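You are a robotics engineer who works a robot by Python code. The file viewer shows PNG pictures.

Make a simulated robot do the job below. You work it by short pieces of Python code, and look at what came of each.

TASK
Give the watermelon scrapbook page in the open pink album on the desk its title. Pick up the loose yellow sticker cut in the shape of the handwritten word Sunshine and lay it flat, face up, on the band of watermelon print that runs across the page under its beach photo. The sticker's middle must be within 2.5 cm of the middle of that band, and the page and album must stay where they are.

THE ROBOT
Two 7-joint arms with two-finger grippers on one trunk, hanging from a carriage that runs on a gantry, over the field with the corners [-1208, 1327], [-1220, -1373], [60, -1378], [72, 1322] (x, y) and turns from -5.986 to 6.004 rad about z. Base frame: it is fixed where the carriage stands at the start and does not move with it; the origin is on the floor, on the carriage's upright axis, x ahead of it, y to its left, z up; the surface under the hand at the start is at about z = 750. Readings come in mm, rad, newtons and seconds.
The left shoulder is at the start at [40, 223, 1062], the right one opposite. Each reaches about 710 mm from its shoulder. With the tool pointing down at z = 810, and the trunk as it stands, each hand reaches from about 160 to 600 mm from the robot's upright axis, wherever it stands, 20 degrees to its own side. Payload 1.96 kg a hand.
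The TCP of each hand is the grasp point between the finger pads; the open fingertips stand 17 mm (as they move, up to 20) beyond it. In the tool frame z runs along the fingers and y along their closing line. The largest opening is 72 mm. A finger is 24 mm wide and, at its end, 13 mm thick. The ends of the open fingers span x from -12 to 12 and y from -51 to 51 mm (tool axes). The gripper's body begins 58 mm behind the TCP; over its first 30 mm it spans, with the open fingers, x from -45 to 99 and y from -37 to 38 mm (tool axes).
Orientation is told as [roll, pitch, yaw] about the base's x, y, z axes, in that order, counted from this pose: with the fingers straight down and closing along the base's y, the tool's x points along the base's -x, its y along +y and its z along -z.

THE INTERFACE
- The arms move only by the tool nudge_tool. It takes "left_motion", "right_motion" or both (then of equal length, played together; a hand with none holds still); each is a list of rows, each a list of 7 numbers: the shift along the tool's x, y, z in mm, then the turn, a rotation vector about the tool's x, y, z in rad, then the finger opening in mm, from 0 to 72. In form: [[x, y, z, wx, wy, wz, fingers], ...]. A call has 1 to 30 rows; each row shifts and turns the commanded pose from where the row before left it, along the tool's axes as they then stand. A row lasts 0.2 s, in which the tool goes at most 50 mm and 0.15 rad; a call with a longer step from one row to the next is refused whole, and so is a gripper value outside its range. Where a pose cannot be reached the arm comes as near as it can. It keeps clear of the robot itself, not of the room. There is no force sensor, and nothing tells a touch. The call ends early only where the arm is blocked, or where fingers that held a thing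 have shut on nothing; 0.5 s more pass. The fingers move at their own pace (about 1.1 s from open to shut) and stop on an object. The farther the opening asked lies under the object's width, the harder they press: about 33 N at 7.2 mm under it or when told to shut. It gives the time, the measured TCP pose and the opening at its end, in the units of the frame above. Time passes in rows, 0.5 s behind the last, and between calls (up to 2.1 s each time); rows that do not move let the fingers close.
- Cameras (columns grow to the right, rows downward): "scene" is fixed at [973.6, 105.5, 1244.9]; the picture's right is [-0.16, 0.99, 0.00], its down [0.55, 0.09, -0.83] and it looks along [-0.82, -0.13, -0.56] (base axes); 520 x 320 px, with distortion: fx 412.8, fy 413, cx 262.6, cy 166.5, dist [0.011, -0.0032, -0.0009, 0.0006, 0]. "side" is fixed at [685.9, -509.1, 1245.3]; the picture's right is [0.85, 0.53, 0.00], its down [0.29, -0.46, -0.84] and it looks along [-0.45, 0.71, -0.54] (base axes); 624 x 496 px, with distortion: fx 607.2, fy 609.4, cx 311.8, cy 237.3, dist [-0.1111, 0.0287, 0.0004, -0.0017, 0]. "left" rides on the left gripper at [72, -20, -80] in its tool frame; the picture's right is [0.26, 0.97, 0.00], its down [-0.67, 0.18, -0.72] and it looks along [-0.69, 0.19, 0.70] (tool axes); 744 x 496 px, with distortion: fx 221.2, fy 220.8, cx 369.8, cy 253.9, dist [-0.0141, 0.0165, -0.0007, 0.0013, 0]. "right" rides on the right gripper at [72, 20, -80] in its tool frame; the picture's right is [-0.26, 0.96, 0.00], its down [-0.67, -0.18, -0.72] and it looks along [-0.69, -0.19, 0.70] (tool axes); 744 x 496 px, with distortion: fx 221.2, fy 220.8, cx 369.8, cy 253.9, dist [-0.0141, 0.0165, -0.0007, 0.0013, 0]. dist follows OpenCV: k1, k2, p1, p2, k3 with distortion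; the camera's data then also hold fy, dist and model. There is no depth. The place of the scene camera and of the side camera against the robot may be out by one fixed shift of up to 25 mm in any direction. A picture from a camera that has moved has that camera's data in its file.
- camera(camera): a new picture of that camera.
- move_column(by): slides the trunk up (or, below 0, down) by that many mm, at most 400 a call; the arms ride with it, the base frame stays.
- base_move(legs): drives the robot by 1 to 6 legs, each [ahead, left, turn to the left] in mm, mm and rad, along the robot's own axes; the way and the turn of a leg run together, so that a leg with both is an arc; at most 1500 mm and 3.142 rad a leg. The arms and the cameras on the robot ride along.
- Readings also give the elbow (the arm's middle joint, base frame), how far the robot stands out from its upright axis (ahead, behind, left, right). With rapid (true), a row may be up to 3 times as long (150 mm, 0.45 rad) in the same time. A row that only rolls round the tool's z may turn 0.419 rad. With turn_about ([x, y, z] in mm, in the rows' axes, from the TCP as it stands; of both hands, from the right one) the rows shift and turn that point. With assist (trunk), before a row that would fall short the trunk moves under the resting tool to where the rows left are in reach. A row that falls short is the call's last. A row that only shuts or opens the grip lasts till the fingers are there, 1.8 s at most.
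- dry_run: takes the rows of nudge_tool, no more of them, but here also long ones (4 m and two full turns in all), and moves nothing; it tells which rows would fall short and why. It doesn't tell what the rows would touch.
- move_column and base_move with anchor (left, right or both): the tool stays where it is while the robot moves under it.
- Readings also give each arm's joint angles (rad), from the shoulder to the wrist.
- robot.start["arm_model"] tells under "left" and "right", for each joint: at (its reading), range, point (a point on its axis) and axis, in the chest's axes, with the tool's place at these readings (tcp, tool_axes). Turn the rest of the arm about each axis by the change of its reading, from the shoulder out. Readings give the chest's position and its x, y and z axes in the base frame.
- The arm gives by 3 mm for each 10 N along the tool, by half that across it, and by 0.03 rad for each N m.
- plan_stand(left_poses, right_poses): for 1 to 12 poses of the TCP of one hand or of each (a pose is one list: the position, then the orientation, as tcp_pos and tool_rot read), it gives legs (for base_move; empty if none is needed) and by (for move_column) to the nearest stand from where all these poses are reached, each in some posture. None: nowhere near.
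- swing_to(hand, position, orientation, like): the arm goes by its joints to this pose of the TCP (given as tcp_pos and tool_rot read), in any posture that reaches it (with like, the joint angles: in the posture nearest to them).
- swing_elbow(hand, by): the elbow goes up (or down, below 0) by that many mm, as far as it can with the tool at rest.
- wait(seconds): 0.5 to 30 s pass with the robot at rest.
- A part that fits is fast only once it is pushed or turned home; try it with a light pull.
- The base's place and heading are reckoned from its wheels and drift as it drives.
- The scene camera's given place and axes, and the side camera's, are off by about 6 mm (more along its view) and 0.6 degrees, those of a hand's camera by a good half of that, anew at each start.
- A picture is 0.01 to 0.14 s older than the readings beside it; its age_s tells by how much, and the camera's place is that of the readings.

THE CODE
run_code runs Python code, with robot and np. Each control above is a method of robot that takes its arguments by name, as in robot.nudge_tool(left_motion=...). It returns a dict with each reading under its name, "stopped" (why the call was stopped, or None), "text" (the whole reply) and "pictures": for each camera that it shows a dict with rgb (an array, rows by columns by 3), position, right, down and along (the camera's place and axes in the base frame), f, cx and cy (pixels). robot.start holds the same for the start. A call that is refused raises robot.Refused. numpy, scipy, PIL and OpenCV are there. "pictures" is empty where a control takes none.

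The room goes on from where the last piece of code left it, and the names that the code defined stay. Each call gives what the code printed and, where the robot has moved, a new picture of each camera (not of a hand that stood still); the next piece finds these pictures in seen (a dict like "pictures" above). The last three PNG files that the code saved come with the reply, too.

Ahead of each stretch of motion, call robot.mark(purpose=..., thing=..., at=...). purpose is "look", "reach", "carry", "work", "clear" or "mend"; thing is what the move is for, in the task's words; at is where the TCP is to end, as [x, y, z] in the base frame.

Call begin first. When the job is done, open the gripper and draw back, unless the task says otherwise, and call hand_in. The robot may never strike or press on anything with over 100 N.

Request:
begin()

```text
The code runs in /workdir/runs/start0.
time_s: 0.0
left_tcp_pos: [382.5, 186.1, 958.7]
left_tool_rot: [0.001, -0.001, -0.001]
left_grip_width: 71.9
left_joint angles: [2.758, 0.024, 0.173, 1.923, 0.129, -0.838, 0.056]
left_elbow: [162.8, 226.1, 1293.0]
right_tcp_pos: [426.7, -159.0, 946.3]
right_tool_rot: [0.001, 0.002, 0.002]
right_grip_width: 71.9
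right_joint angles: [2.574, 0.005, 0.269, 1.688, 0.236, -0.89, 0.04]
right_elbow: [203.9, -216.9, 1266.3]
trunk travel left (down, up): [-465.0, 375.0]
robot x, y, heading: [-1.6, -0.8, 0.002]
stands out: [471.0, 94.0, 276.0, 276.0]
chest position: [1.0, -0.1, 1062.3]
chest axes: [[1.0, 0.0, 0.0], [0.0, 1.0, 0.0], [0.0, 0.0, 1.0]]
at 0 s; pictures: scene, right, left, side
```

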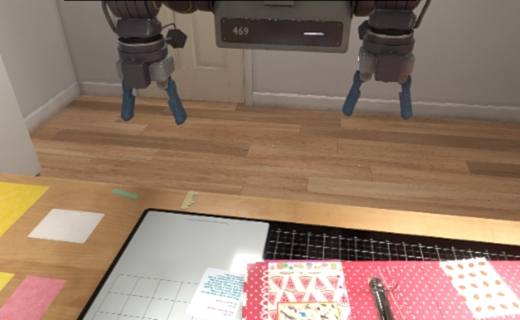

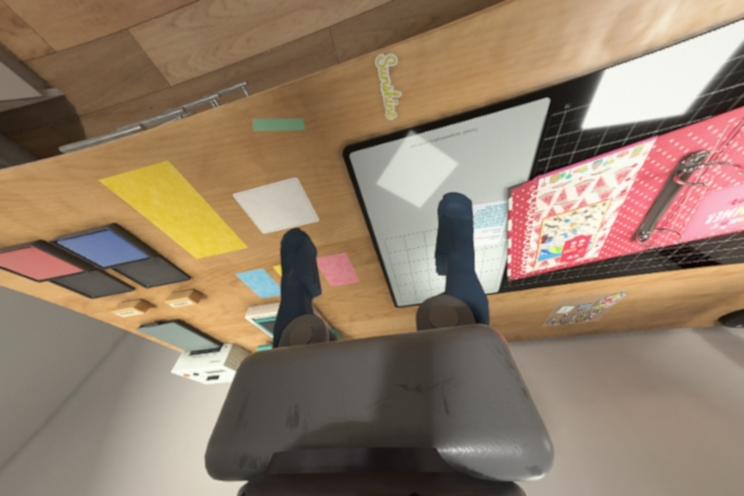

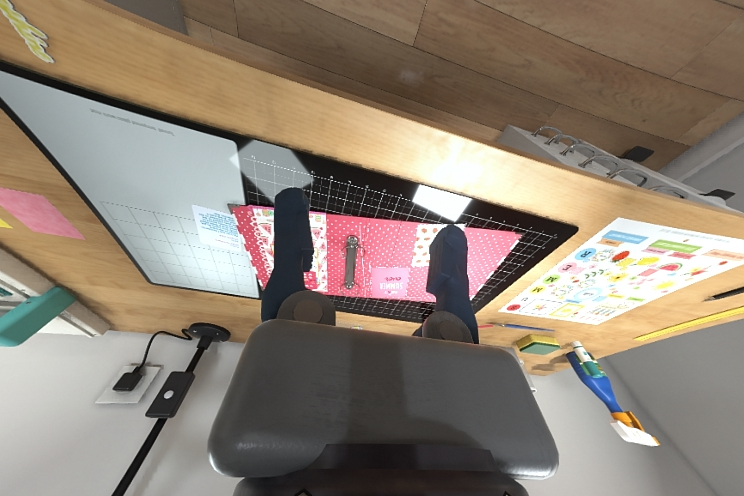

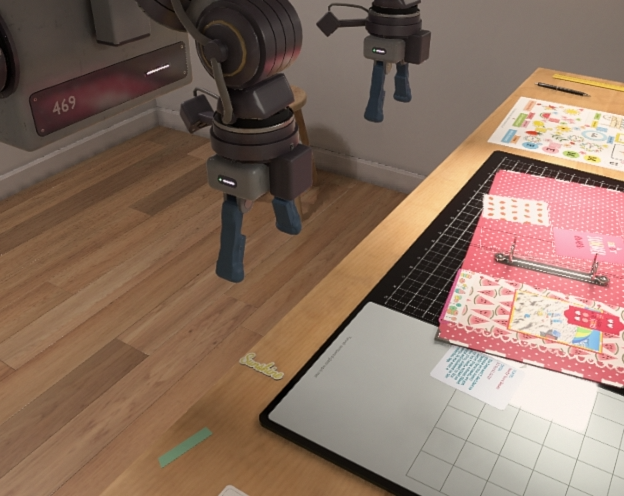

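```python
import cv2, json
from PIL import Image
P=robot.start['pictures']
print(robot.start.keys())
for k,p in P.items():
    print(k,{a:(b if a!='rgb' else b.shape) for a,b in p.items()})
def crop(p,x0,y0,x1,y1,s,name):
    im=Image.fromarray(p['rgb'][y0:y1,x0:x1].astype(np.uint8)).resize(((x1-x0)*s,(y1-y0)*s),Image.BICUBIC); im.save(name)
crop(P['side'],210,320,330,410,8,'a.png')
crop(P['right'],340,30,440,140,8,'b.png')
crop(P['side'],420,220,624,400,5,'c.png')
print(robot.start['arm_model'])
```

```text
dict_keys(['stopped', 'text', 'time_s', 'left_tcp_pos', 'left_tool_rot', 'left_grip_width', 'left_joint angles', 'left_elbow', 'right_tcp_pos', 'right_tool_rot', 'right_grip_width', 'right_joint angles', 'right_elbow', 'trunk travel left (down, up)', 'robot x, y, heading', 'stands out', 'chest position', 'chest axes', 'pictures', 'arm_model'])
scene {'position': array([ 973.6,  105.5, 1244.9]), 'right': array([-0.1569,  0.9876,  0.    ]), 'down': array([ 0.5483,  0.0871, -0.8317]), 'along': array([-0.8214, -0.1305, -0.5552]), 'f': 412.8, 'cx': 262.6, 'cy': 166.5, 'fy': 413.0, 'dist': array([ 0.011 , -0.0032, -0.0009,  0.0006,  0.    ]), 'model': 'radial', 'age_s': 0.108, 'rgb': (320, 520, 3)}
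right {'position': array([ 353.9, -140.3, 1026.9]), 'right': array([0.2614, 0.9652, 0.001 ]), 'down': array([ 0.6742, -0.1834,  0.7154]), 'along': array([ 0.6907, -0.1862, -0.6987]), 'f': 221.2, 'cx': 369.8, 'cy': 253.9, 'fy': 220.8, 'dist': array([-0.0141,  0.0165, -0.0007,  0.0013,  0.    ]), 'model': 'radial', 'age_s': 0.023, 'rgb': (496, 744, 3)}
left {'position': array([ 309.5,  165.3, 1039. ]), 'right': array([-2.607e-01,  9.654e-01, -5.000e-04]), 'down': array([0.6744, 0.1825, 0.7155]), 'along': array([ 0.6908,  0.1861, -0.6986]), 'f': 221.2, 'cx': 369.8, 'cy': 253.9, 'fy': 220.8, 'dist': array([-0.0141,  0.0165, -0.0007,  0.0013,  0.    ]), 'model': 'radial', 'age_s': 0.028, 'rgb': (496, 744, 3)}
side {'position': array([ 685.9, -509.1, 1245.3]), 'right': array([0.8457, 0.5336, 0.    ]), 'down': array([ 0.2885, -0.4572, -0.8413]), 'along': array([-0.4489,  0.7115, -0.5406]), 'f': 607.2, 'cx': 311.8, 'cy': 237.3, 'fy': 609.4, 'dist': array([-0.1111,  0.0287,  0.0004, -0.0017,  0.    ]), 'model': 'radial', 'age_s': 0.097, 'rgb': (496, 624, 3)}
{'left': {'at': [2.75745, 0.02391, 0.17209, 1.92335, 0.12881, -0.83828, 0.05498], 'range': [[-1.15192, 2.96706], [-0.40143, 2.56563], [-2.56563, 2.56563], [0.03491, 2.51327], [-1.46608, 1.46608], [-2.00713, 2.00713], [-3.00197, 3.00197]], 'point': [[40.0, 157.9, 0.0], [40.0, 222.7, 0.0], [69.3, 224.5, 72.5], [163.0, 224.2, 231.4], [330.3, 188.7, 116.8], [381.9, 185.8, 70.4], [381.9, 185.8, 15.4]], 'axis': [[0.0, -1.0, 0.0], [-0.9271, 0.0, 0.3748], [-0.3747, -0.0239, -0.9269], [0.15, 0.9849, -0.086], [0.6676, -0.0367, 0.7436], [-0.0551, -0.9985, 0.0002], [-0.0002, 0.0002, 1.0]], 'slides': [False, False, False, False, False, False, False], 'tcp': [381.9, 185.8, -102.6], 'tool_axes': [[-1.0, 0.0001, -0.0002], [0.0001, 1.0, -0.0002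], [0.0002, -0.0002, -1.0]]}, 'right': {'at': [2.57401, 0.00524, 0.26861, 1.68808, 0.23562, -0.88977, 0.04102], 'range': [[-1.15192, 2.96706], [-0.40143, 2.56563], [-2.56563, 2.56563], [0.03491, 2.51327], [-1.46608, 1.46608], [-2.00713, 2.00713], [-3.00197, 3.00197]], 'point': [[40.0, -157.9, 0.0], [40.0, -222.7, 0.0], [82.0, -223.1, 65.9], [202.7, -216.7, 205.4], [372.2, -162.1, 102.1], [426.0, -159.9, 58.4], [426.0, -159.9, 3.4]], 'axis': [[0.0, -1.0, 0.0], [0.8432, 0.0, -0.5376], [0.5376, -0.0053, 0.8432], [-0.221, 0.9641, 0.1469], [-0.6291, -0.0258, -0.7769], [0.0409, -0.9992, 0.0001], [0.0, -0.0001, -1.0]], 'slides': [False, False, False, False, False, False, False], 'tcp': [426.0, -159.9, -114.6], 'tool_axes': [[-1.0, 0.0001, 0.0], [0.0001, 1.0, -0.0001], [0.0, -0.0001, -1.0]]}}
at 0 s; pictures: a.png, b.png, c.png
```

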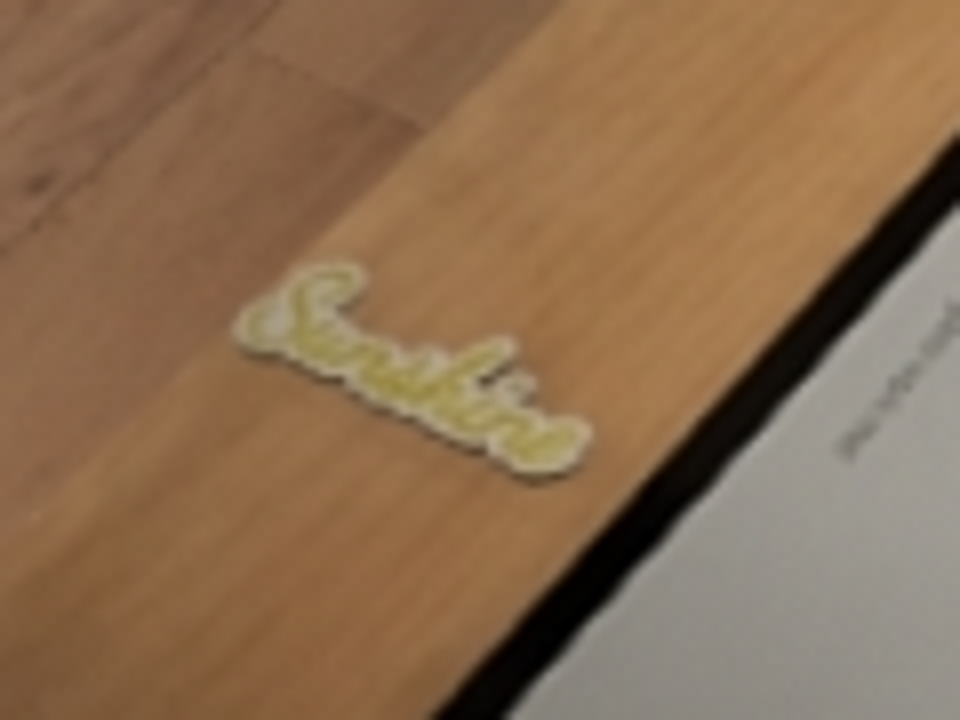

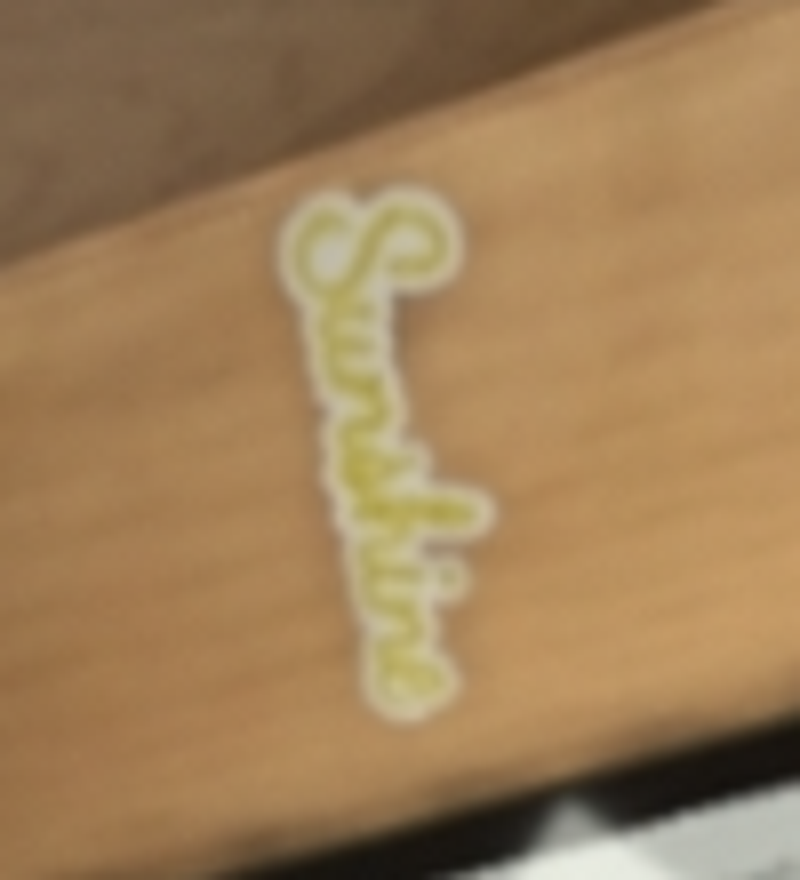

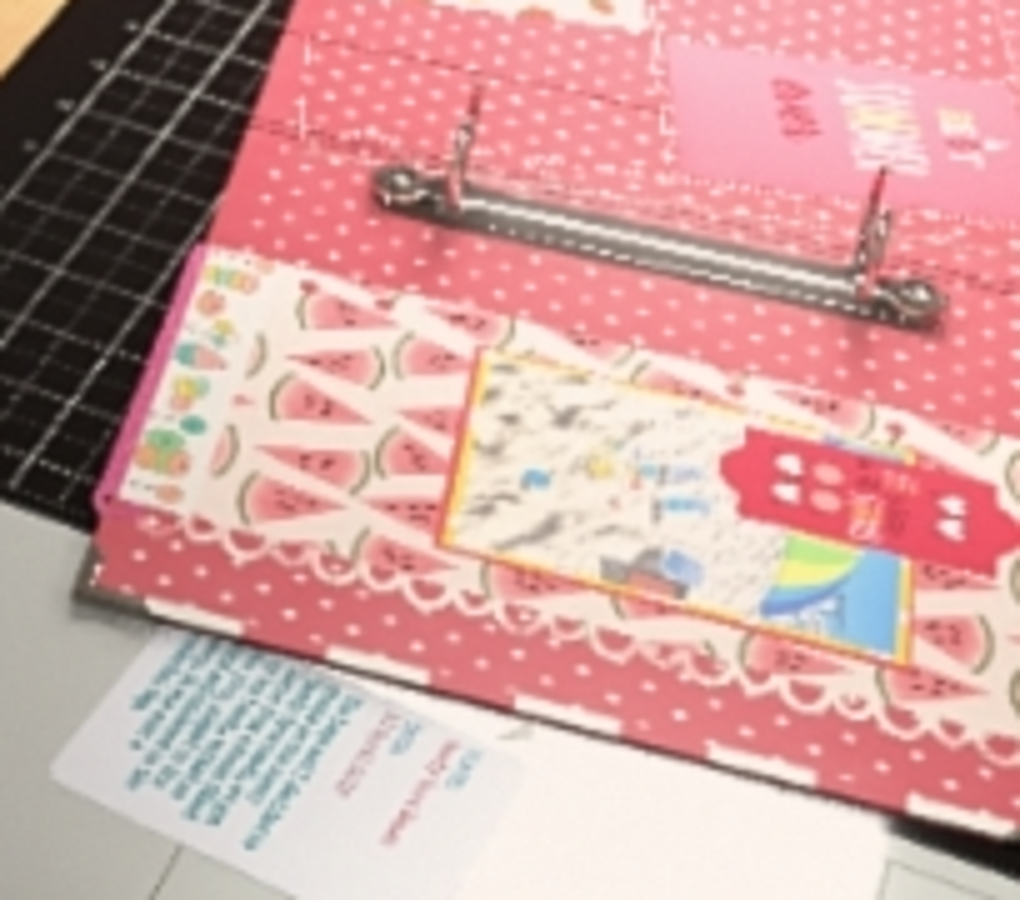

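```python
def KD(p): return np.array([[p['f'],0,p['cx']],[0,p.get('fy',p['f']),p['cy']],[0,0,1.]]), np.array(p.get('dist',np.zeros(5)),float)
def RM(p):
    R=np.array([p['right'],p['down'],p['along']],float)
    u,s,vt=np.linalg.svd(R); return u@vt
def proj(p,X):
    X=np.asarray(X,float).reshape(-1,3); K,D=KD(p)
    c=(X-p['position'])@RM(p).T
    x=c[:,0]/c[:,2]; y=c[:,1]/c[:,2]; r2=x*x+y*y
    k=1+D[0]*r2+D[1]*r2**2+D[4]*r2**3
    xd=x*k+2*D[2]*x*y+D[3]*(r2+2*x*x); yd=y*k+D[2]*(r2+2*y*y)+2*D[3]*x*y
    return np.stack([K[0,0]*xd+K[0,2],K[1,1]*yd+K[1,2]],1)
def ray(p,uv):
    K,D=KD(p)
    n=cv2.undistortPointsIter(np.array(uv,float).reshape(-1,1,2),K,D,None,None,(3,100,1e-9)).reshape(-1,2)
    d=np.c_[n,np.ones(len(n))]@RM(p); return d/np.linalg.norm(d,axis=1)[:,None]
def onz(p,uv,z):
    d=ray(p,uv); t=(z-p['position'][2])/d[:,2]; return p['position']+d*t[:,None]
def tri(obs):
    A=np.zeros((3,3));b=np.zeros(3)
    for p,uv in obs:
        d=ray(p,uv)[0]; M=np.eye(3)-np.outer(d,d); A+=M; b+=M@p['position']
    X=np.linalg.solve(A,b)
    return X,[float(np.linalg.norm(np.cross(X-p['position'],ray(p,uv)[0]))) for p,uv in obs]
def ortho(p,x0,x1,y0,y1,z,s,grid=10,lab=20):
    # picture: up = +x, left = +y
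    xs=np.arange(x1,x0,-1/s); ys=np.arange(y1,y0,-1/s)
    XX,YY=np.meshgrid(xs,ys,indexing='ij')
    uv=proj(p,np.c_[XX.ravel(),YY.ravel(),np.full(XX.size,z)]).astype(np.float32)
    im=cv2.remap(np.ascontiguousarray(p['rgb']).astype(np.uint8),uv[:,0].reshape(XX.shape),uv[:,1].reshape(XX.shape),cv2.INTER_CUBIC)
    if grid:
        ov=im.copy()
        for x in range(int(np.ceil(x0/grid)*grid),int(x1)+1,grid):
            r=int(round((x1-x)*s)); cv2.line(ov,(0,r),(im.shape[1],r),(0,0,255),1)
        for y in range(int(np.ceil(y0/grid)*grid),int(y1)+1,grid):
            c=int(round((y1-y)*s)); cv2.line(ov,(c,0),(c,im.shape[0]),(0,0,255),1)
        im=cv2.addWeighted(im,0.78,ov,0.22,0)
        for x in range(int(np.ceil(x0/lab)*lab),int(x1)+1,lab):
            cv2.putText(im,str(x),(1,int((x1-x)*s)+4),0,0.4,(0,0,160),1)
        for y in range(int(np.ceil(y0/lab)*lab),int(y1)+1,lab):
            cv2.putText(im,str(y),(int((y1-y)*s)-12,10),0,0.4,(0,0,160),1)
    return im
def sv(n,im): Image.fromarray(im).save(n)
sv('a.png',np.hstack([ortho(P[k],330,480,-220,-90,751,3) for k in ['right','side','scene','left']]))
sv('b.png',np.vstack([np.hstack([ortho(P[k],470,770,-60,200,760,2,20,40) for k in ks]) for ks in (['right','side'],['scene','left'])]))
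```

```text
at 0 s; pictures: a.png, b.png
```

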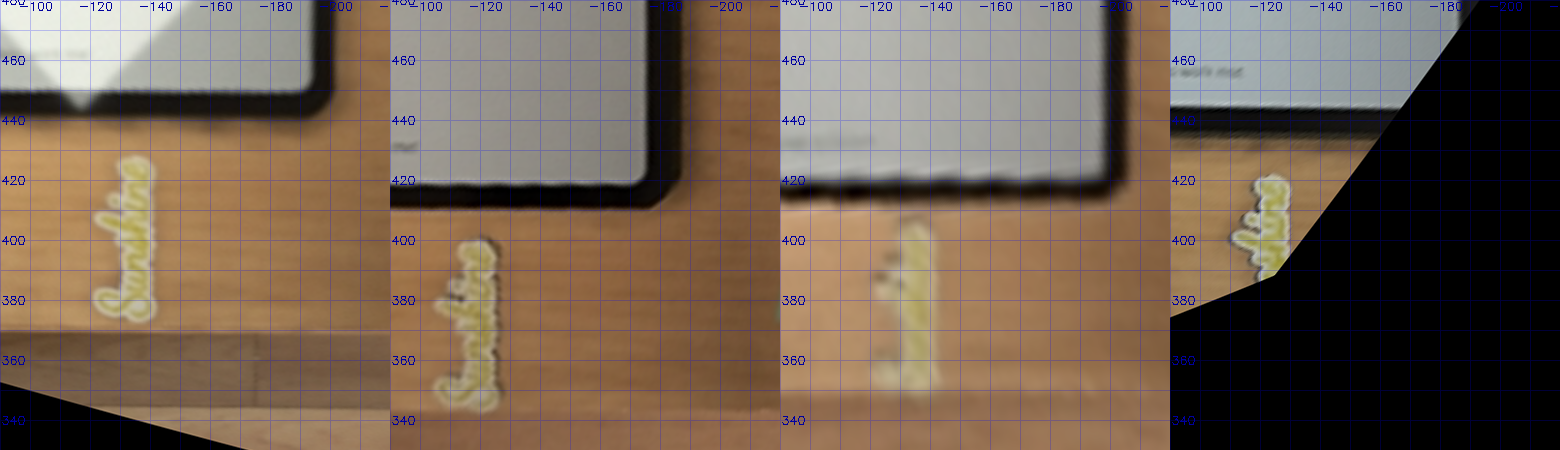

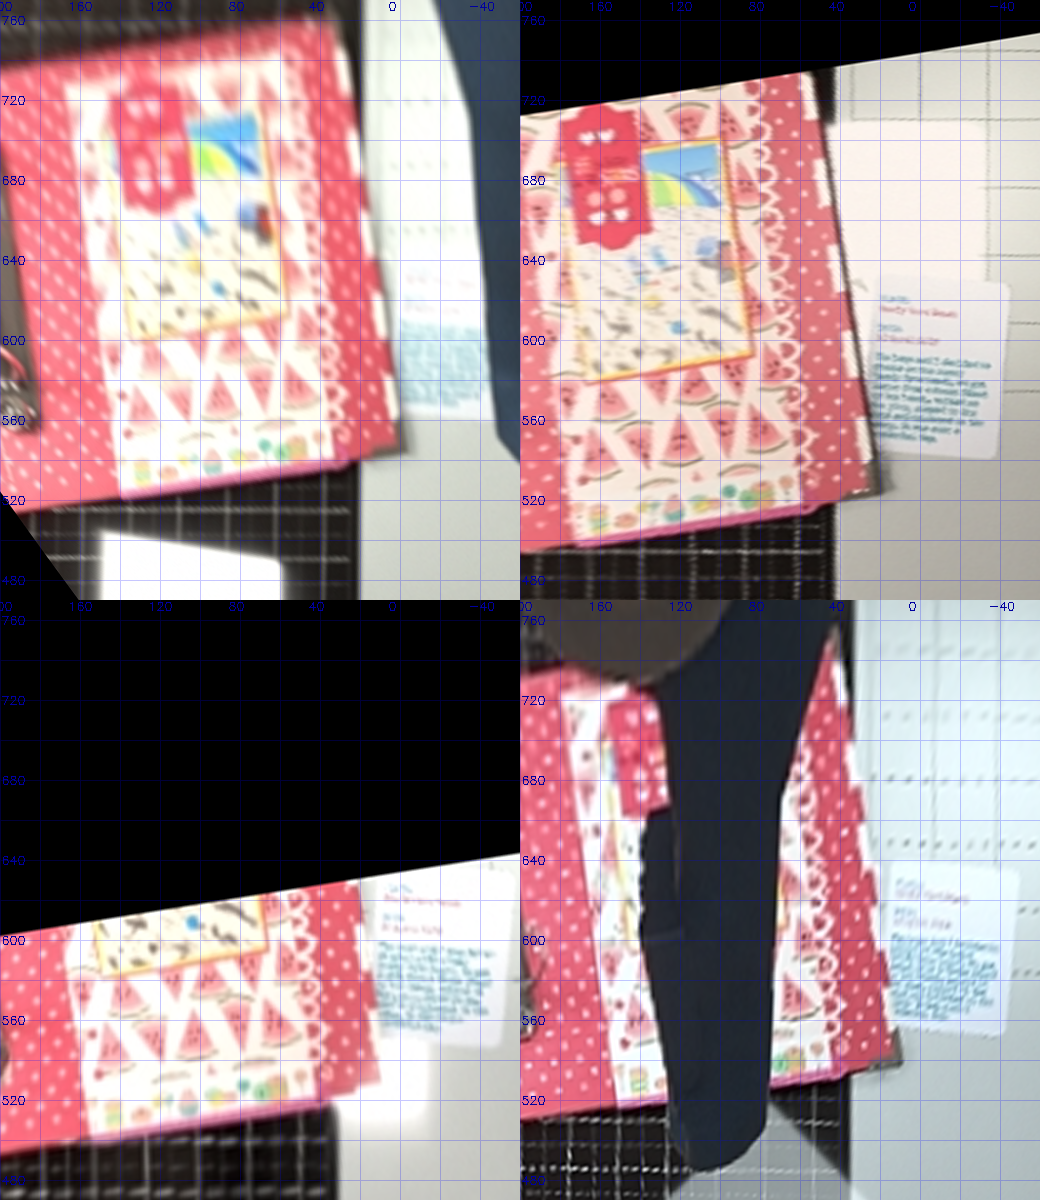

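```python
def gcrop(p,x0,y0,x1,y1,s,pts=None,step=10,gain=1.0):
    a=np.clip(p['rgb'][y0:y1,x0:x1].astype(float)*gain,0,255).astype(np.uint8)
    im=cv2.resize(a,None,fx=s,fy=s,interpolation=cv2.INTER_CUBIC)
    for x in range((x0//step+1)*step,x1,step):
        c=int((x-x0+.5)*s); cv2.line(im,(c,0),(c,6),(255,255,0),1); cv2.putText(im,str(x),(c-12,18),0,0.38,(255,255,0),1)
    for y in range((y0//step+1)*step,y1,step):
        c=int((y-y0+.5)*s); cv2.line(im,(0,c),(6,c),(255,255,0),1); cv2.putText(im,str(y),(8,c+4),0,0.38,(255,255,0),1)
    if pts is not None:
        for u,v in pts: cv2.circle(im,(int((u-x0+.5)*s),int((v-y0+.5)*s)),2,(255,0,0),-1)
    return im
from scipy.spatial.transform import Rotation as Rot
R0=np.diag([-1.,1,-1])
def TR(rpy): return Rot.from_euler('xyz',rpy).as_matrix()@R0
def tips(r,h):
    L=np.array([[x,y,17] for x in(-12,12) for y in(-51,-38,38,51)]+[[0,36,0],[0,-36,0]],float)
    return np.array(r[h+'_tcp_pos'])+L@TR(r[h+'_tool_rot']).T
S=robot.start
T=np.vstack([tips(S,'left'),tips(S,'right')])
def avg(cam,n=8):
    ps=[robot.camera(camera=cam)['pictures'][cam] for i in range(n)]
    q=dict(ps[-1]); q['rgb']=np.mean([p['rgb'].astype(float) for p in ps],0).round().astype(np.uint8); return q
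sv('a.png',np.hstack([gcrop(P['side'],200,170,320,300,7,proj(P['side'],T),gain=1.5),gcrop(P['side'],345,20,435,150,7,proj(P['side'],T),gain=1.5)]))
sv('b.png',np.hstack([gcrop(P['scene'],105,50,205,150,7,proj(P['scene'],T),gain=1.3),gcrop(P['scene'],330,50,430,150,7,proj(P['scene'],T),gain=1.3)]))
sv('c.png',np.vstack([gcrop(P['right'],250,170,510,350,4,proj(P['right'],tips(S,'right')),gain=1.5,step=20),gcrop(P['left'],240,170,500,350,4,proj(P['left'],tips(S,'left')),gain=1.8,step=20)]))
```

```text
at 0 s; pictures: a.png, b.png, c.png
```

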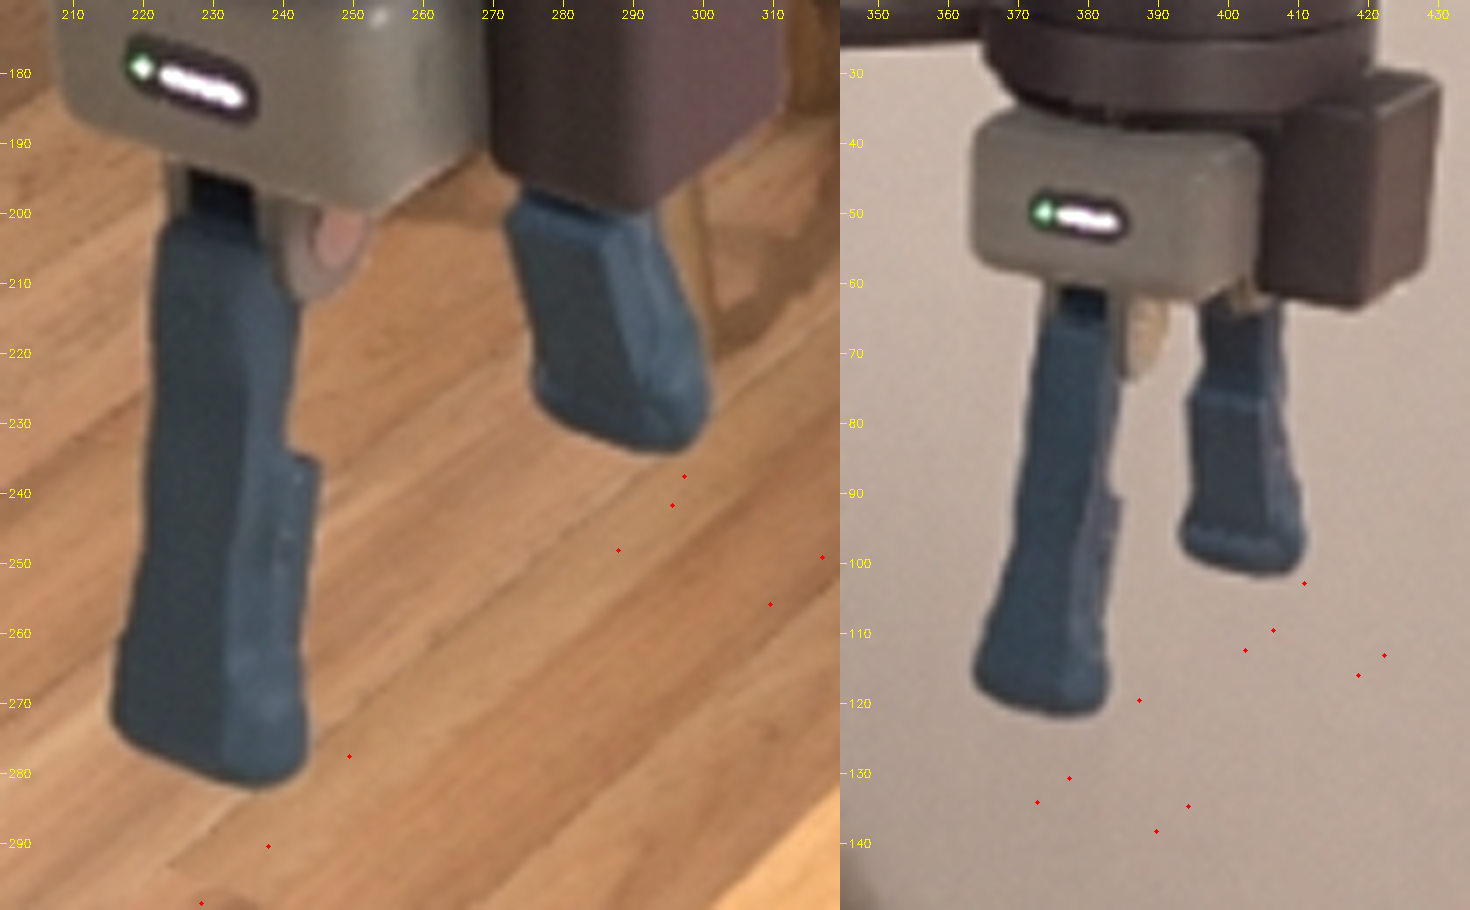

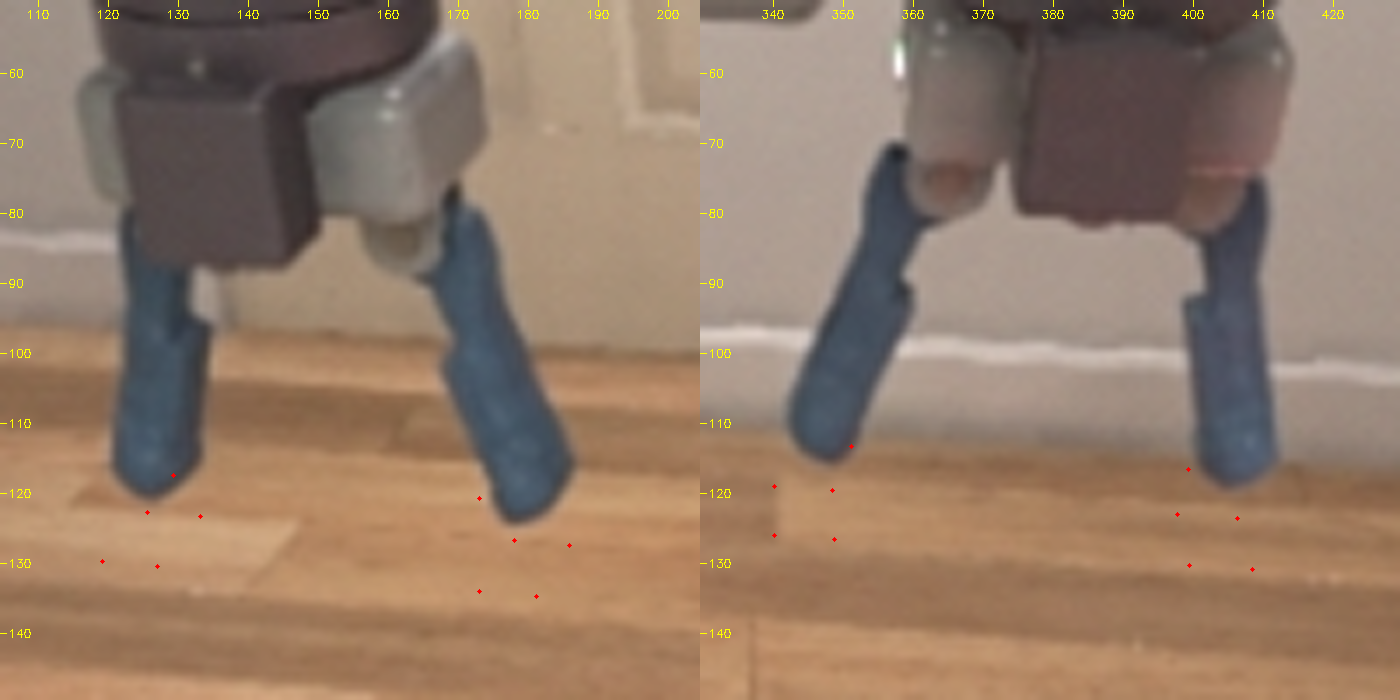

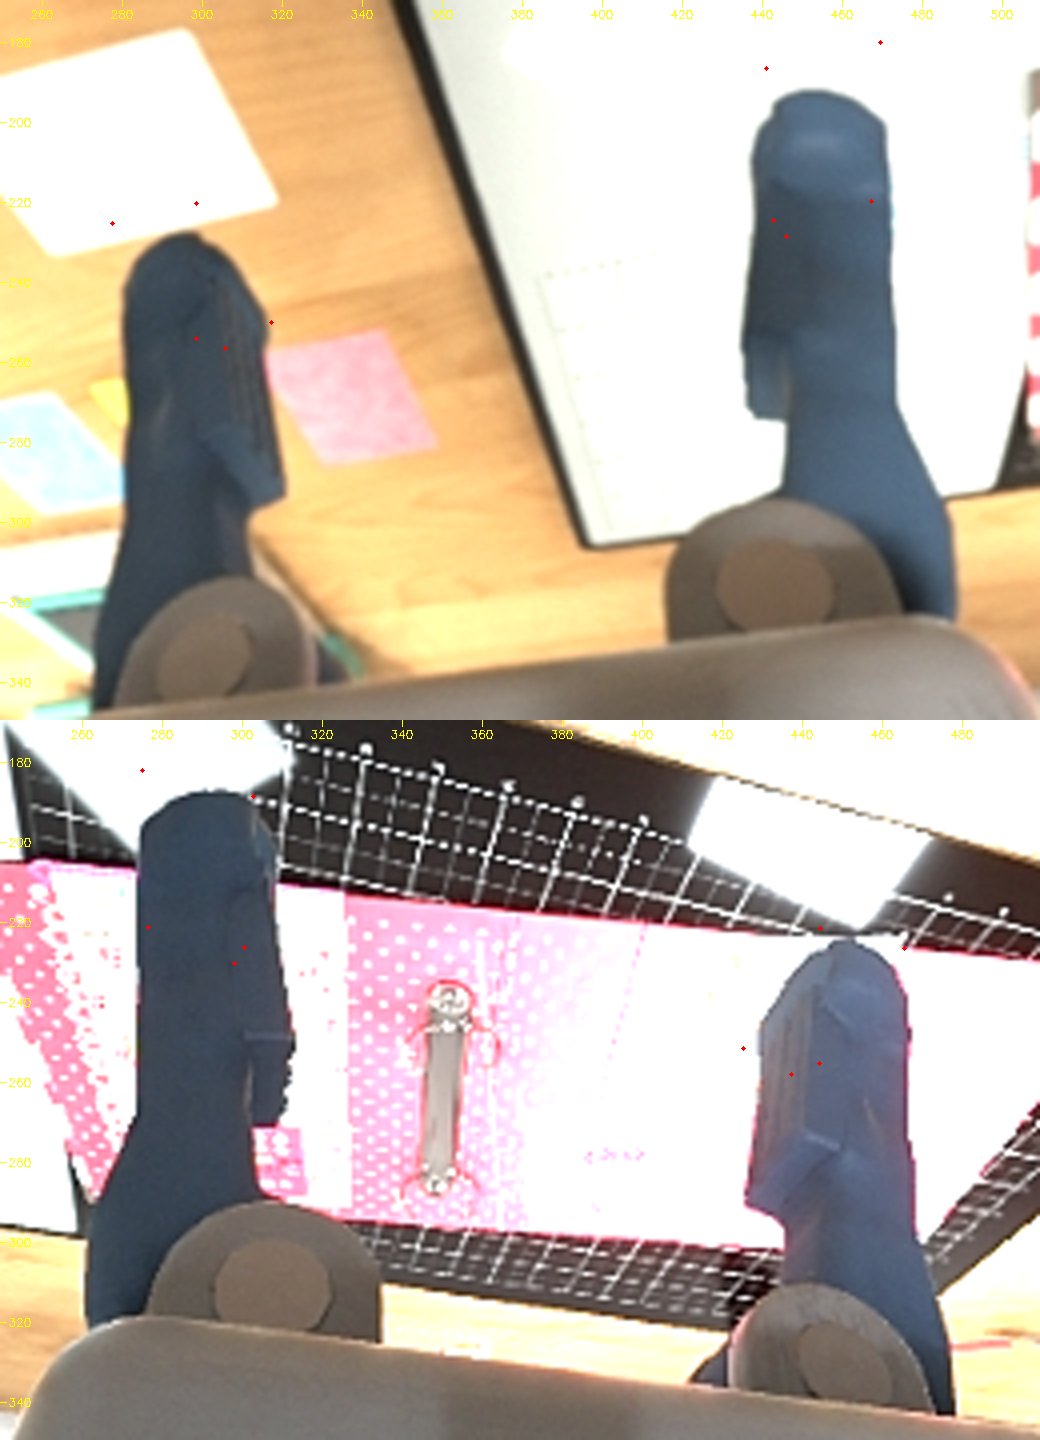

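```python
r=robot.plan_stand(right_poses=[[575,92,778,0,0,-1.44],[575,92,860,0,0,-1.44]]); print(r['text'])
r=robot.plan_stand(right_poses=[[398,-131,768,0,0,0],[398,-131,830,0,0,0]]); print(r['text'])
def rows_path(p0,R_0,poses,grips):
    rows=[];p=np.array(p0,float);R=R_0
    for (q,Q),g in zip(poses,grips):
        d=R.T@(q-p); w=Rot.from_matrix(R.T@Q).as_rotvec()
        rows.append([*map(float,d),*map(float,w),float(g)]); p,R=q,Q
    return rows
def line(p0,rpy0,p1,rpy1,g0,g1,n):
    p0=np.array(p0,float);p1=np.array(p1,float);A=TR(rpy0);B=TR(rpy1)
    w=Rot.from_matrix(B@A.T).as_rotvec()
    t=np.arange(1,n+1)/n; s=t*t*(3-2*t)
    return rows_path(p0,A,[(p0+(p1-p0)*k,Rot.from_rotvec(w*k).as_matrix()@A) for k in s],[g1]*n)
rows=line(S['right_tcp_pos'],S['right_tool_rot'],[398,-131,825],[0,0,0],72,34,7)
print(np.round(rows,3))
print(robot.dry_run(right_motion=rows)['text'])
P0={k:avg(k,6) for k in ['side','scene','right','left']}
sv('a.png',np.hstack([gcrop(P0['side'],230,342,295,390,12),gcrop(P0['left'],0,0,64,72,8)]))
```

```text
legs: [[63.5, 76.4, 0.0], [0.0, 0.0, 0.524]]
by: 0.0
legs: []
by: 0.0
[[ 1.573  1.547  6.724  0.    -0.     0.    34.   ]
 [ 4.06   3.991 17.34   0.    -0.     0.    34.   ]
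 [ 5.559  5.459 23.707  0.    -0.     0.    34.   ]
 [ 6.07   5.951 25.827  0.    -0.     0.    34.   ]
 [ 5.583  5.464 23.701  0.    -0.     0.    34.   ]
 [ 4.092  3.998 17.331  0.    -0.     0.    34.   ]
 [ 1.589  1.551  6.72   0.    -0.     0.    34.   ]]
every row is in reach
at 0 s; pictures: scene, side, a.png
```

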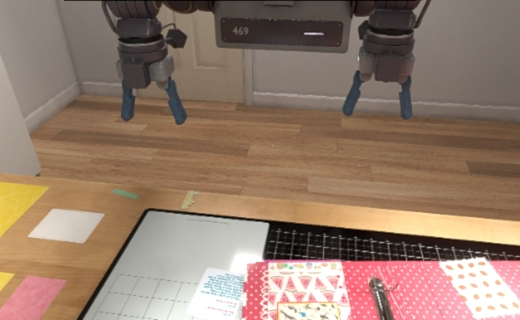

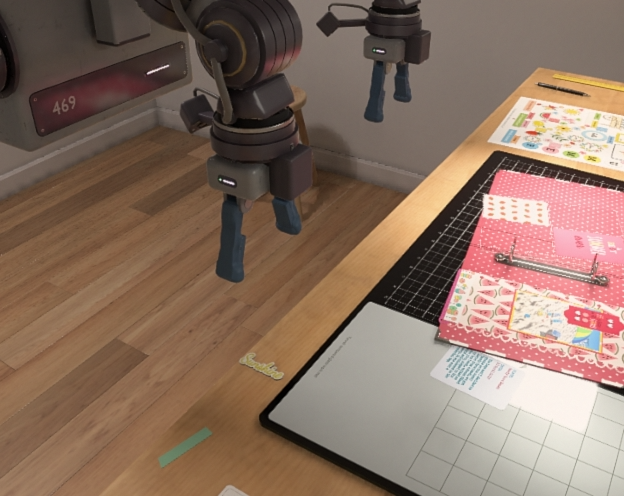

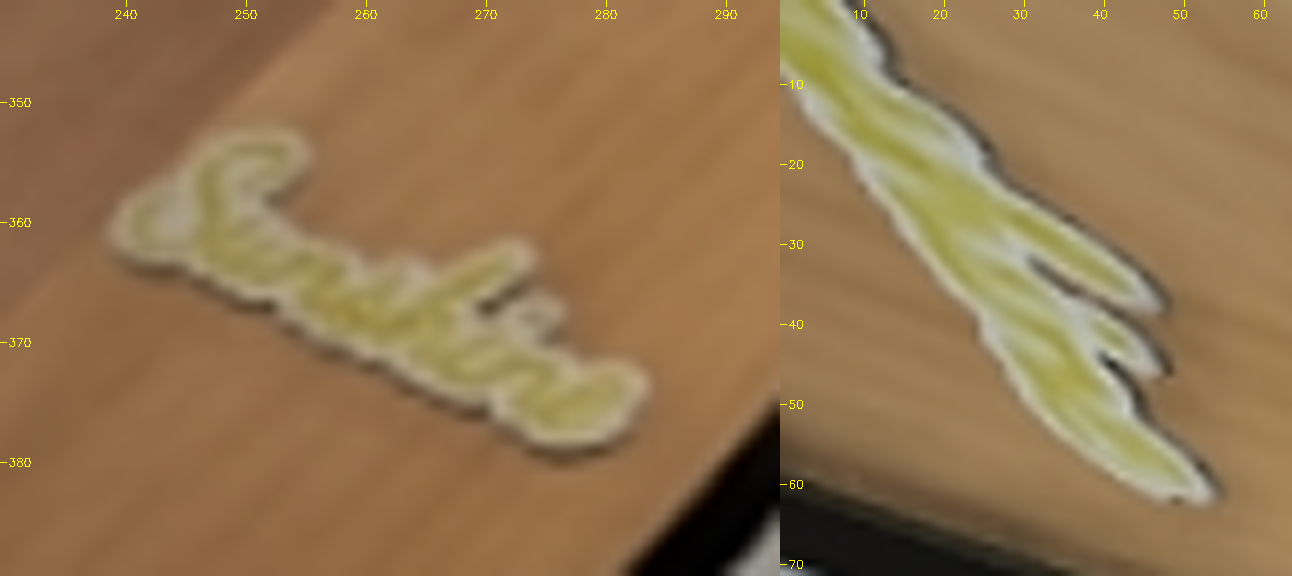

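```python
robot.mark(purpose='reach',thing='yellow Sunshine sticker',at=[398,-131,770])
rows=line(S['right_tcp_pos'],S['right_tool_rot'],[398,-131,815],[0,0,0],72,32,7)
r1=robot.nudge_tool(right_motion=rows); print(r1['text'])
P1={k:avg(k,5) for k in ['side','scene','right']}
sv('a.png',gcrop(P1['right'],280,80,500,340,4,step=20,gain=1.3))
sv('b.png',np.hstack([gcrop(P1['side'],210,250,320,390,6,gain=1.5),gcrop(P1['scene'],140,120,230,225,8,gain=1.3)]))
```

```text
time_s: 1.9
left_tcp_pos: [382.5, 186.1, 958.7]
left_tool_rot: [0.001, -0.001, -0.001]
left_grip_width: 71.9
left_joint angles: [2.758, 0.024, 0.173, 1.923, 0.129, -0.838, 0.056]
left_elbow: [162.8, 226.1, 1293.0]
right_tcp_pos: [397.7, -131.3, 816.0]
right_tool_rot: [0.001, 0.002, 0.002]
right_grip_width: 32.0
right_joint angles: [2.283, -0.061, 0.309, 1.791, 0.22, -0.496, 0.145]
right_elbow: [252.5, -198.7, 1211.3]
right joints allow a turn about the tool's z of: [3.316, -2.443]
trunk travel left (down, up): [-465.0, 375.0]
robot x, y, heading: [-1.6, -0.8, 0.002]
stands out: [443.0, 94.0, 276.0, 277.0]
chest position: [1.0, -0.1, 1062.3]
chest axes: [[1.0, 0.0, 0.0], [0.0, 1.0, 0.0], [0.0, 0.0, 1.0]]
at 2 s; pictures: scene, right, side, a.png, b.png
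```

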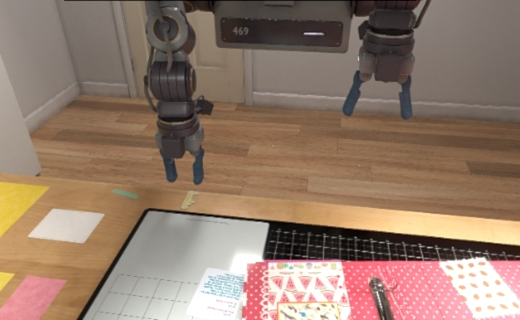

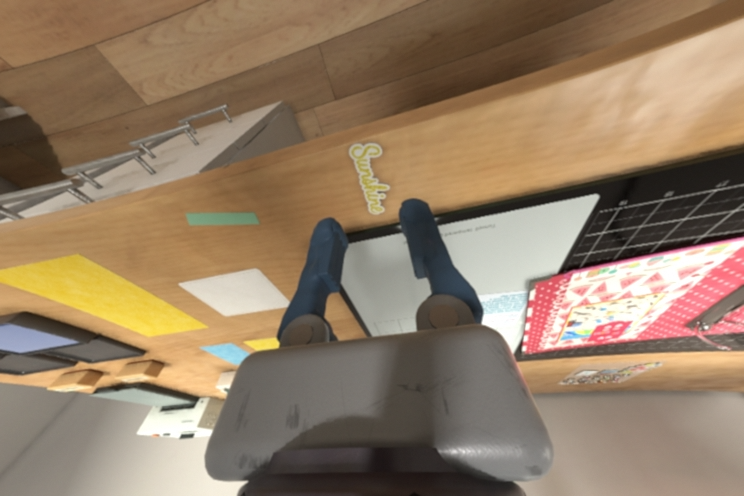

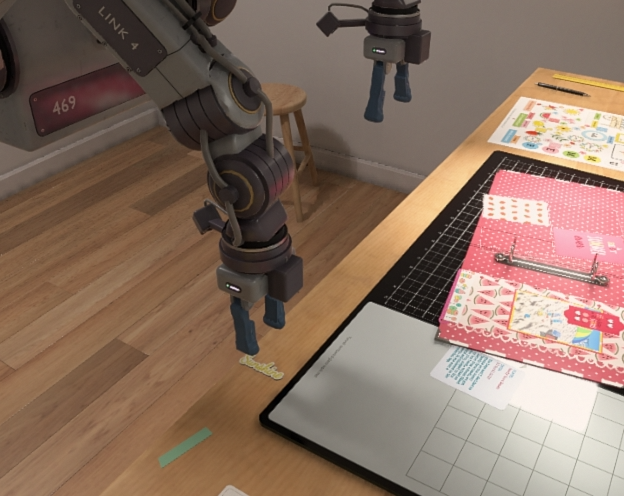

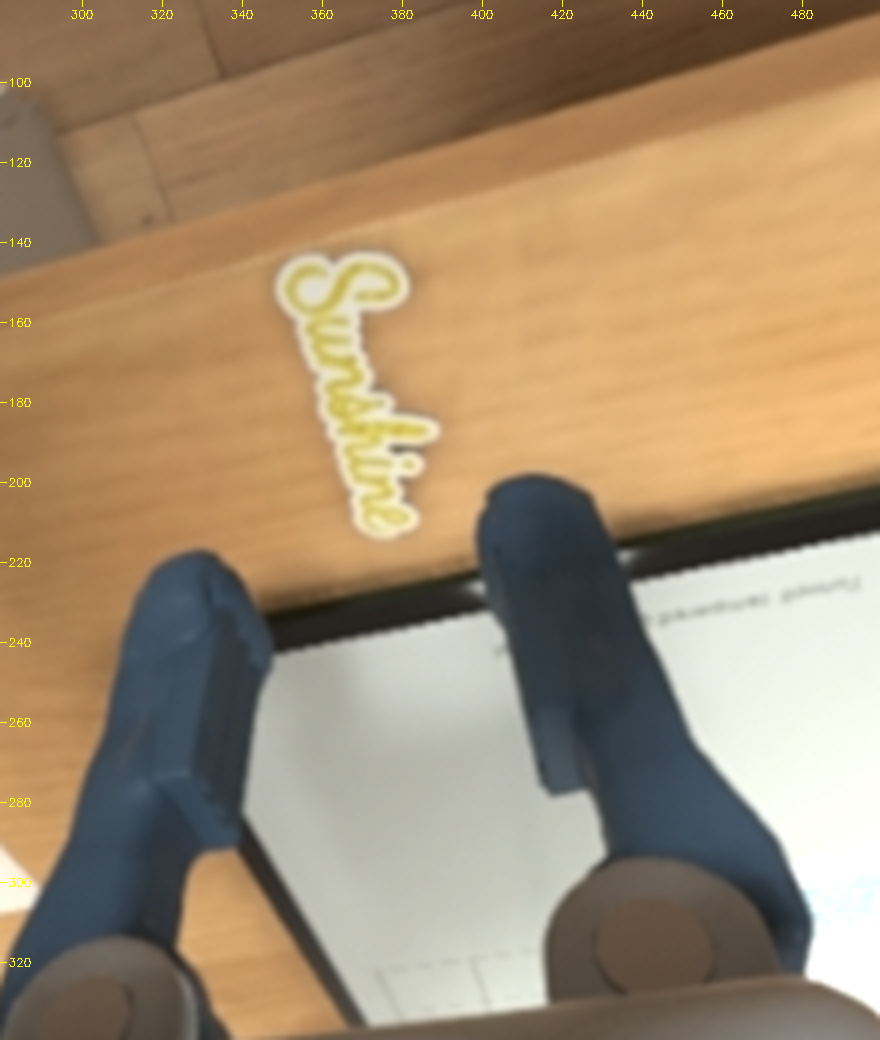

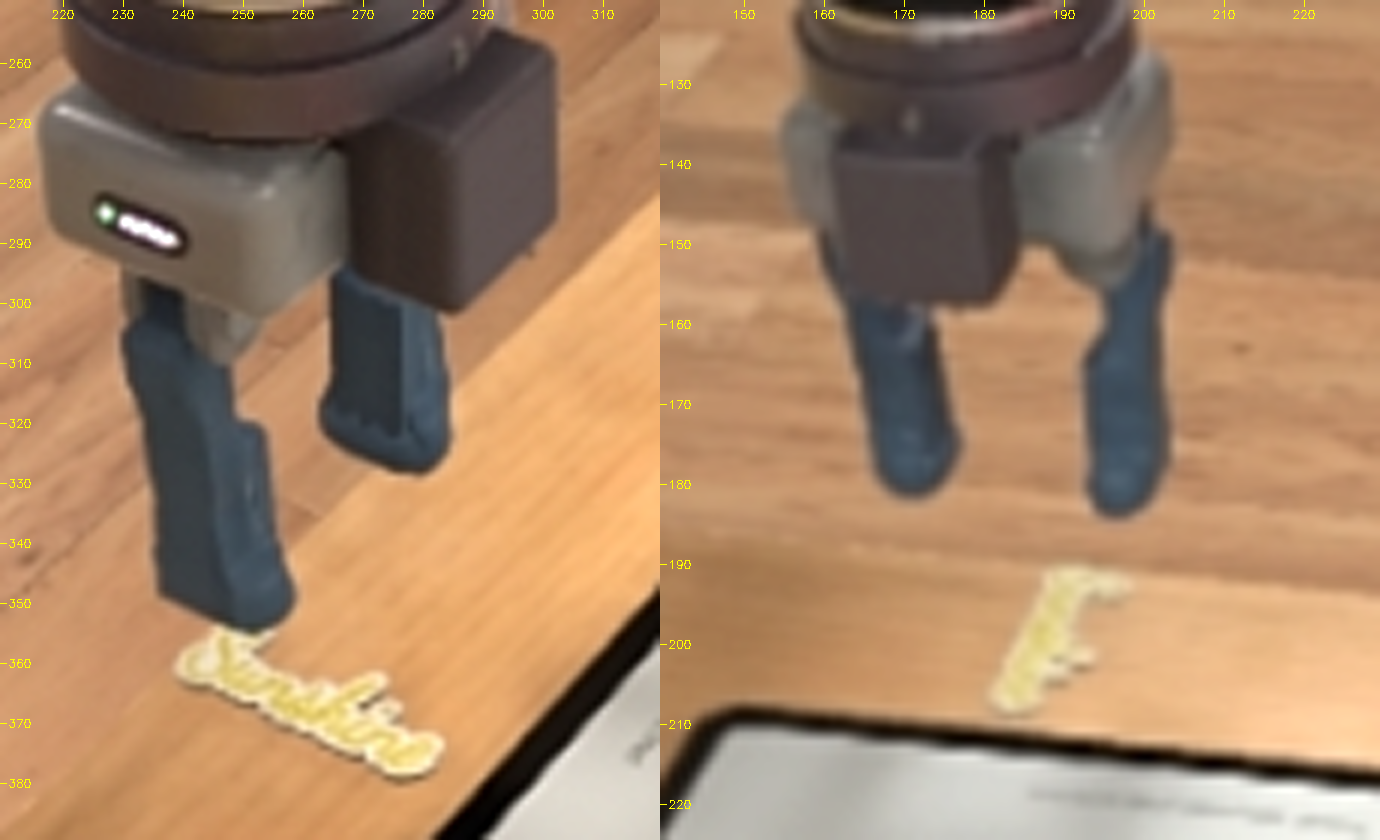

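```python
def feat(im):
    f=im.astype(np.float32); g=np.log(f+5)
    a=np.dstack([g[...,1]-g[...,0],g[...,2]-g[...,0]])
    a=cv2.GaussianBlur(a,(0,0),2); return a-cv2.GaussianBlur(a,(0,0),25)
def match(pa,pb,box,z,s=6,m=12):
    x0,x1,y0,y1=box
    A=feat(ortho(pa,x0-m,x1+m,y0-m,y1+m,z,s,0))[m*s:-m*s,m*s:-m*s]; B=feat(ortho(pb,x0-m,x1+m,y0-m,y1+m,z,s,0))
    c=cv2.matchTemplate(B,np.ascontiguousarray(A),cv2.TM_CCOEFF_NORMED); i,j=np.unravel_index(c.argmax(),c.shape)
    return -(i/s-m),-(j/s-m),c.max()
for z in range(742,762,2): print(z,np.round(match(P0['right'],P1['right'],(370,431,-146,-118),z),3))
sv('a.png',np.hstack([ortho(p,355,450,-165,-100,752,8,5,10) for p in [P0['right'],P1['right']]]))
print(P1['right']['position'])
```

```text
742 [-0.333  1.5    0.944]
744 [-1.     1.833  0.949]
746 [-1.667  2.167  0.95 ]
748 [-2.333  2.5    0.946]
750 [-3.     2.833  0.938]
752 [-3.5    3.167  0.924]
754 [-4.167  3.5    0.907]
756 [-4.833  3.833  0.883]
758 [-5.5    4.167  0.855]
760 [-6.167  4.5    0.824]
[ 324.4 -111.4  894.6]
at 2 s; pictures: a.png
```

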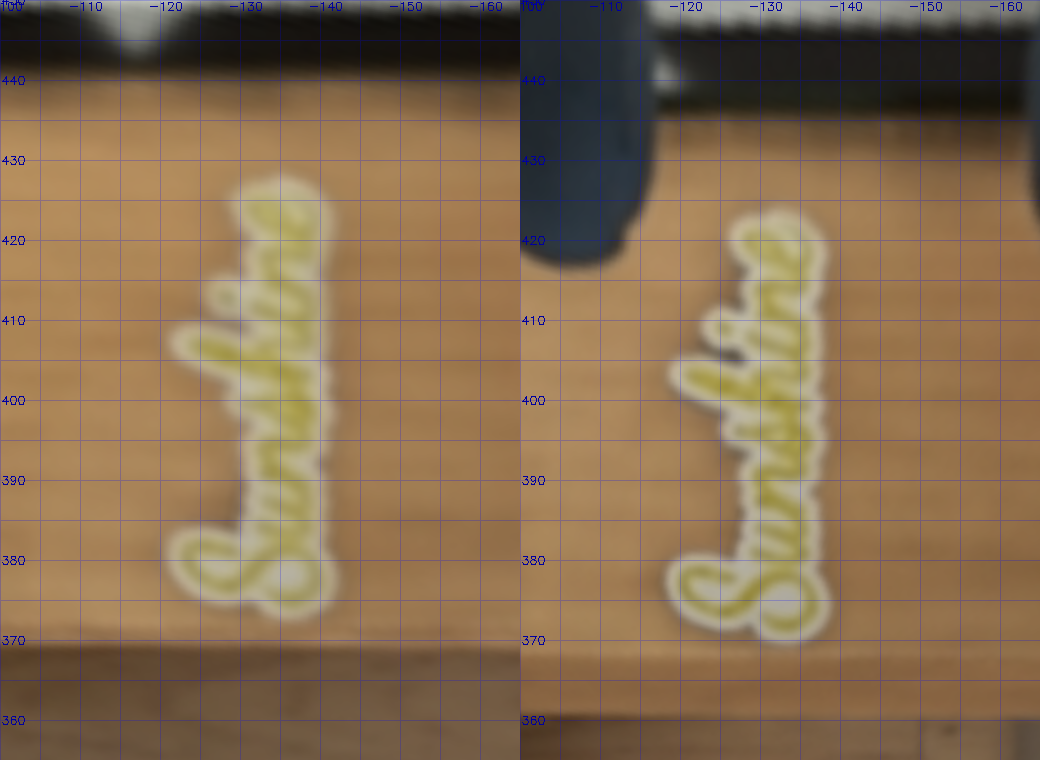

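```python
c=robot.camera(camera='right'); print(c['text']); 
V={'r0':P0['right'],'r1':P1['right'],'l0':P0['left'],'side':P0['side'],'scene':P0['scene']}
sv('a.png',np.vstack([ortho(V[k],330,780,-480,560,752,1.2,50,50) for k in ['r0','r1']]))
sv('b.png',np.vstack([ortho(V[k],330,780,-480,560,752,1.2,50,50) for k in ['l0','side']]))
sv('c.png',ortho(V['scene'],330,780,-480,560,752,1.2,50,50))
```

```text
taken
at 2 s; pictures: a.png, b.png, c.png
```

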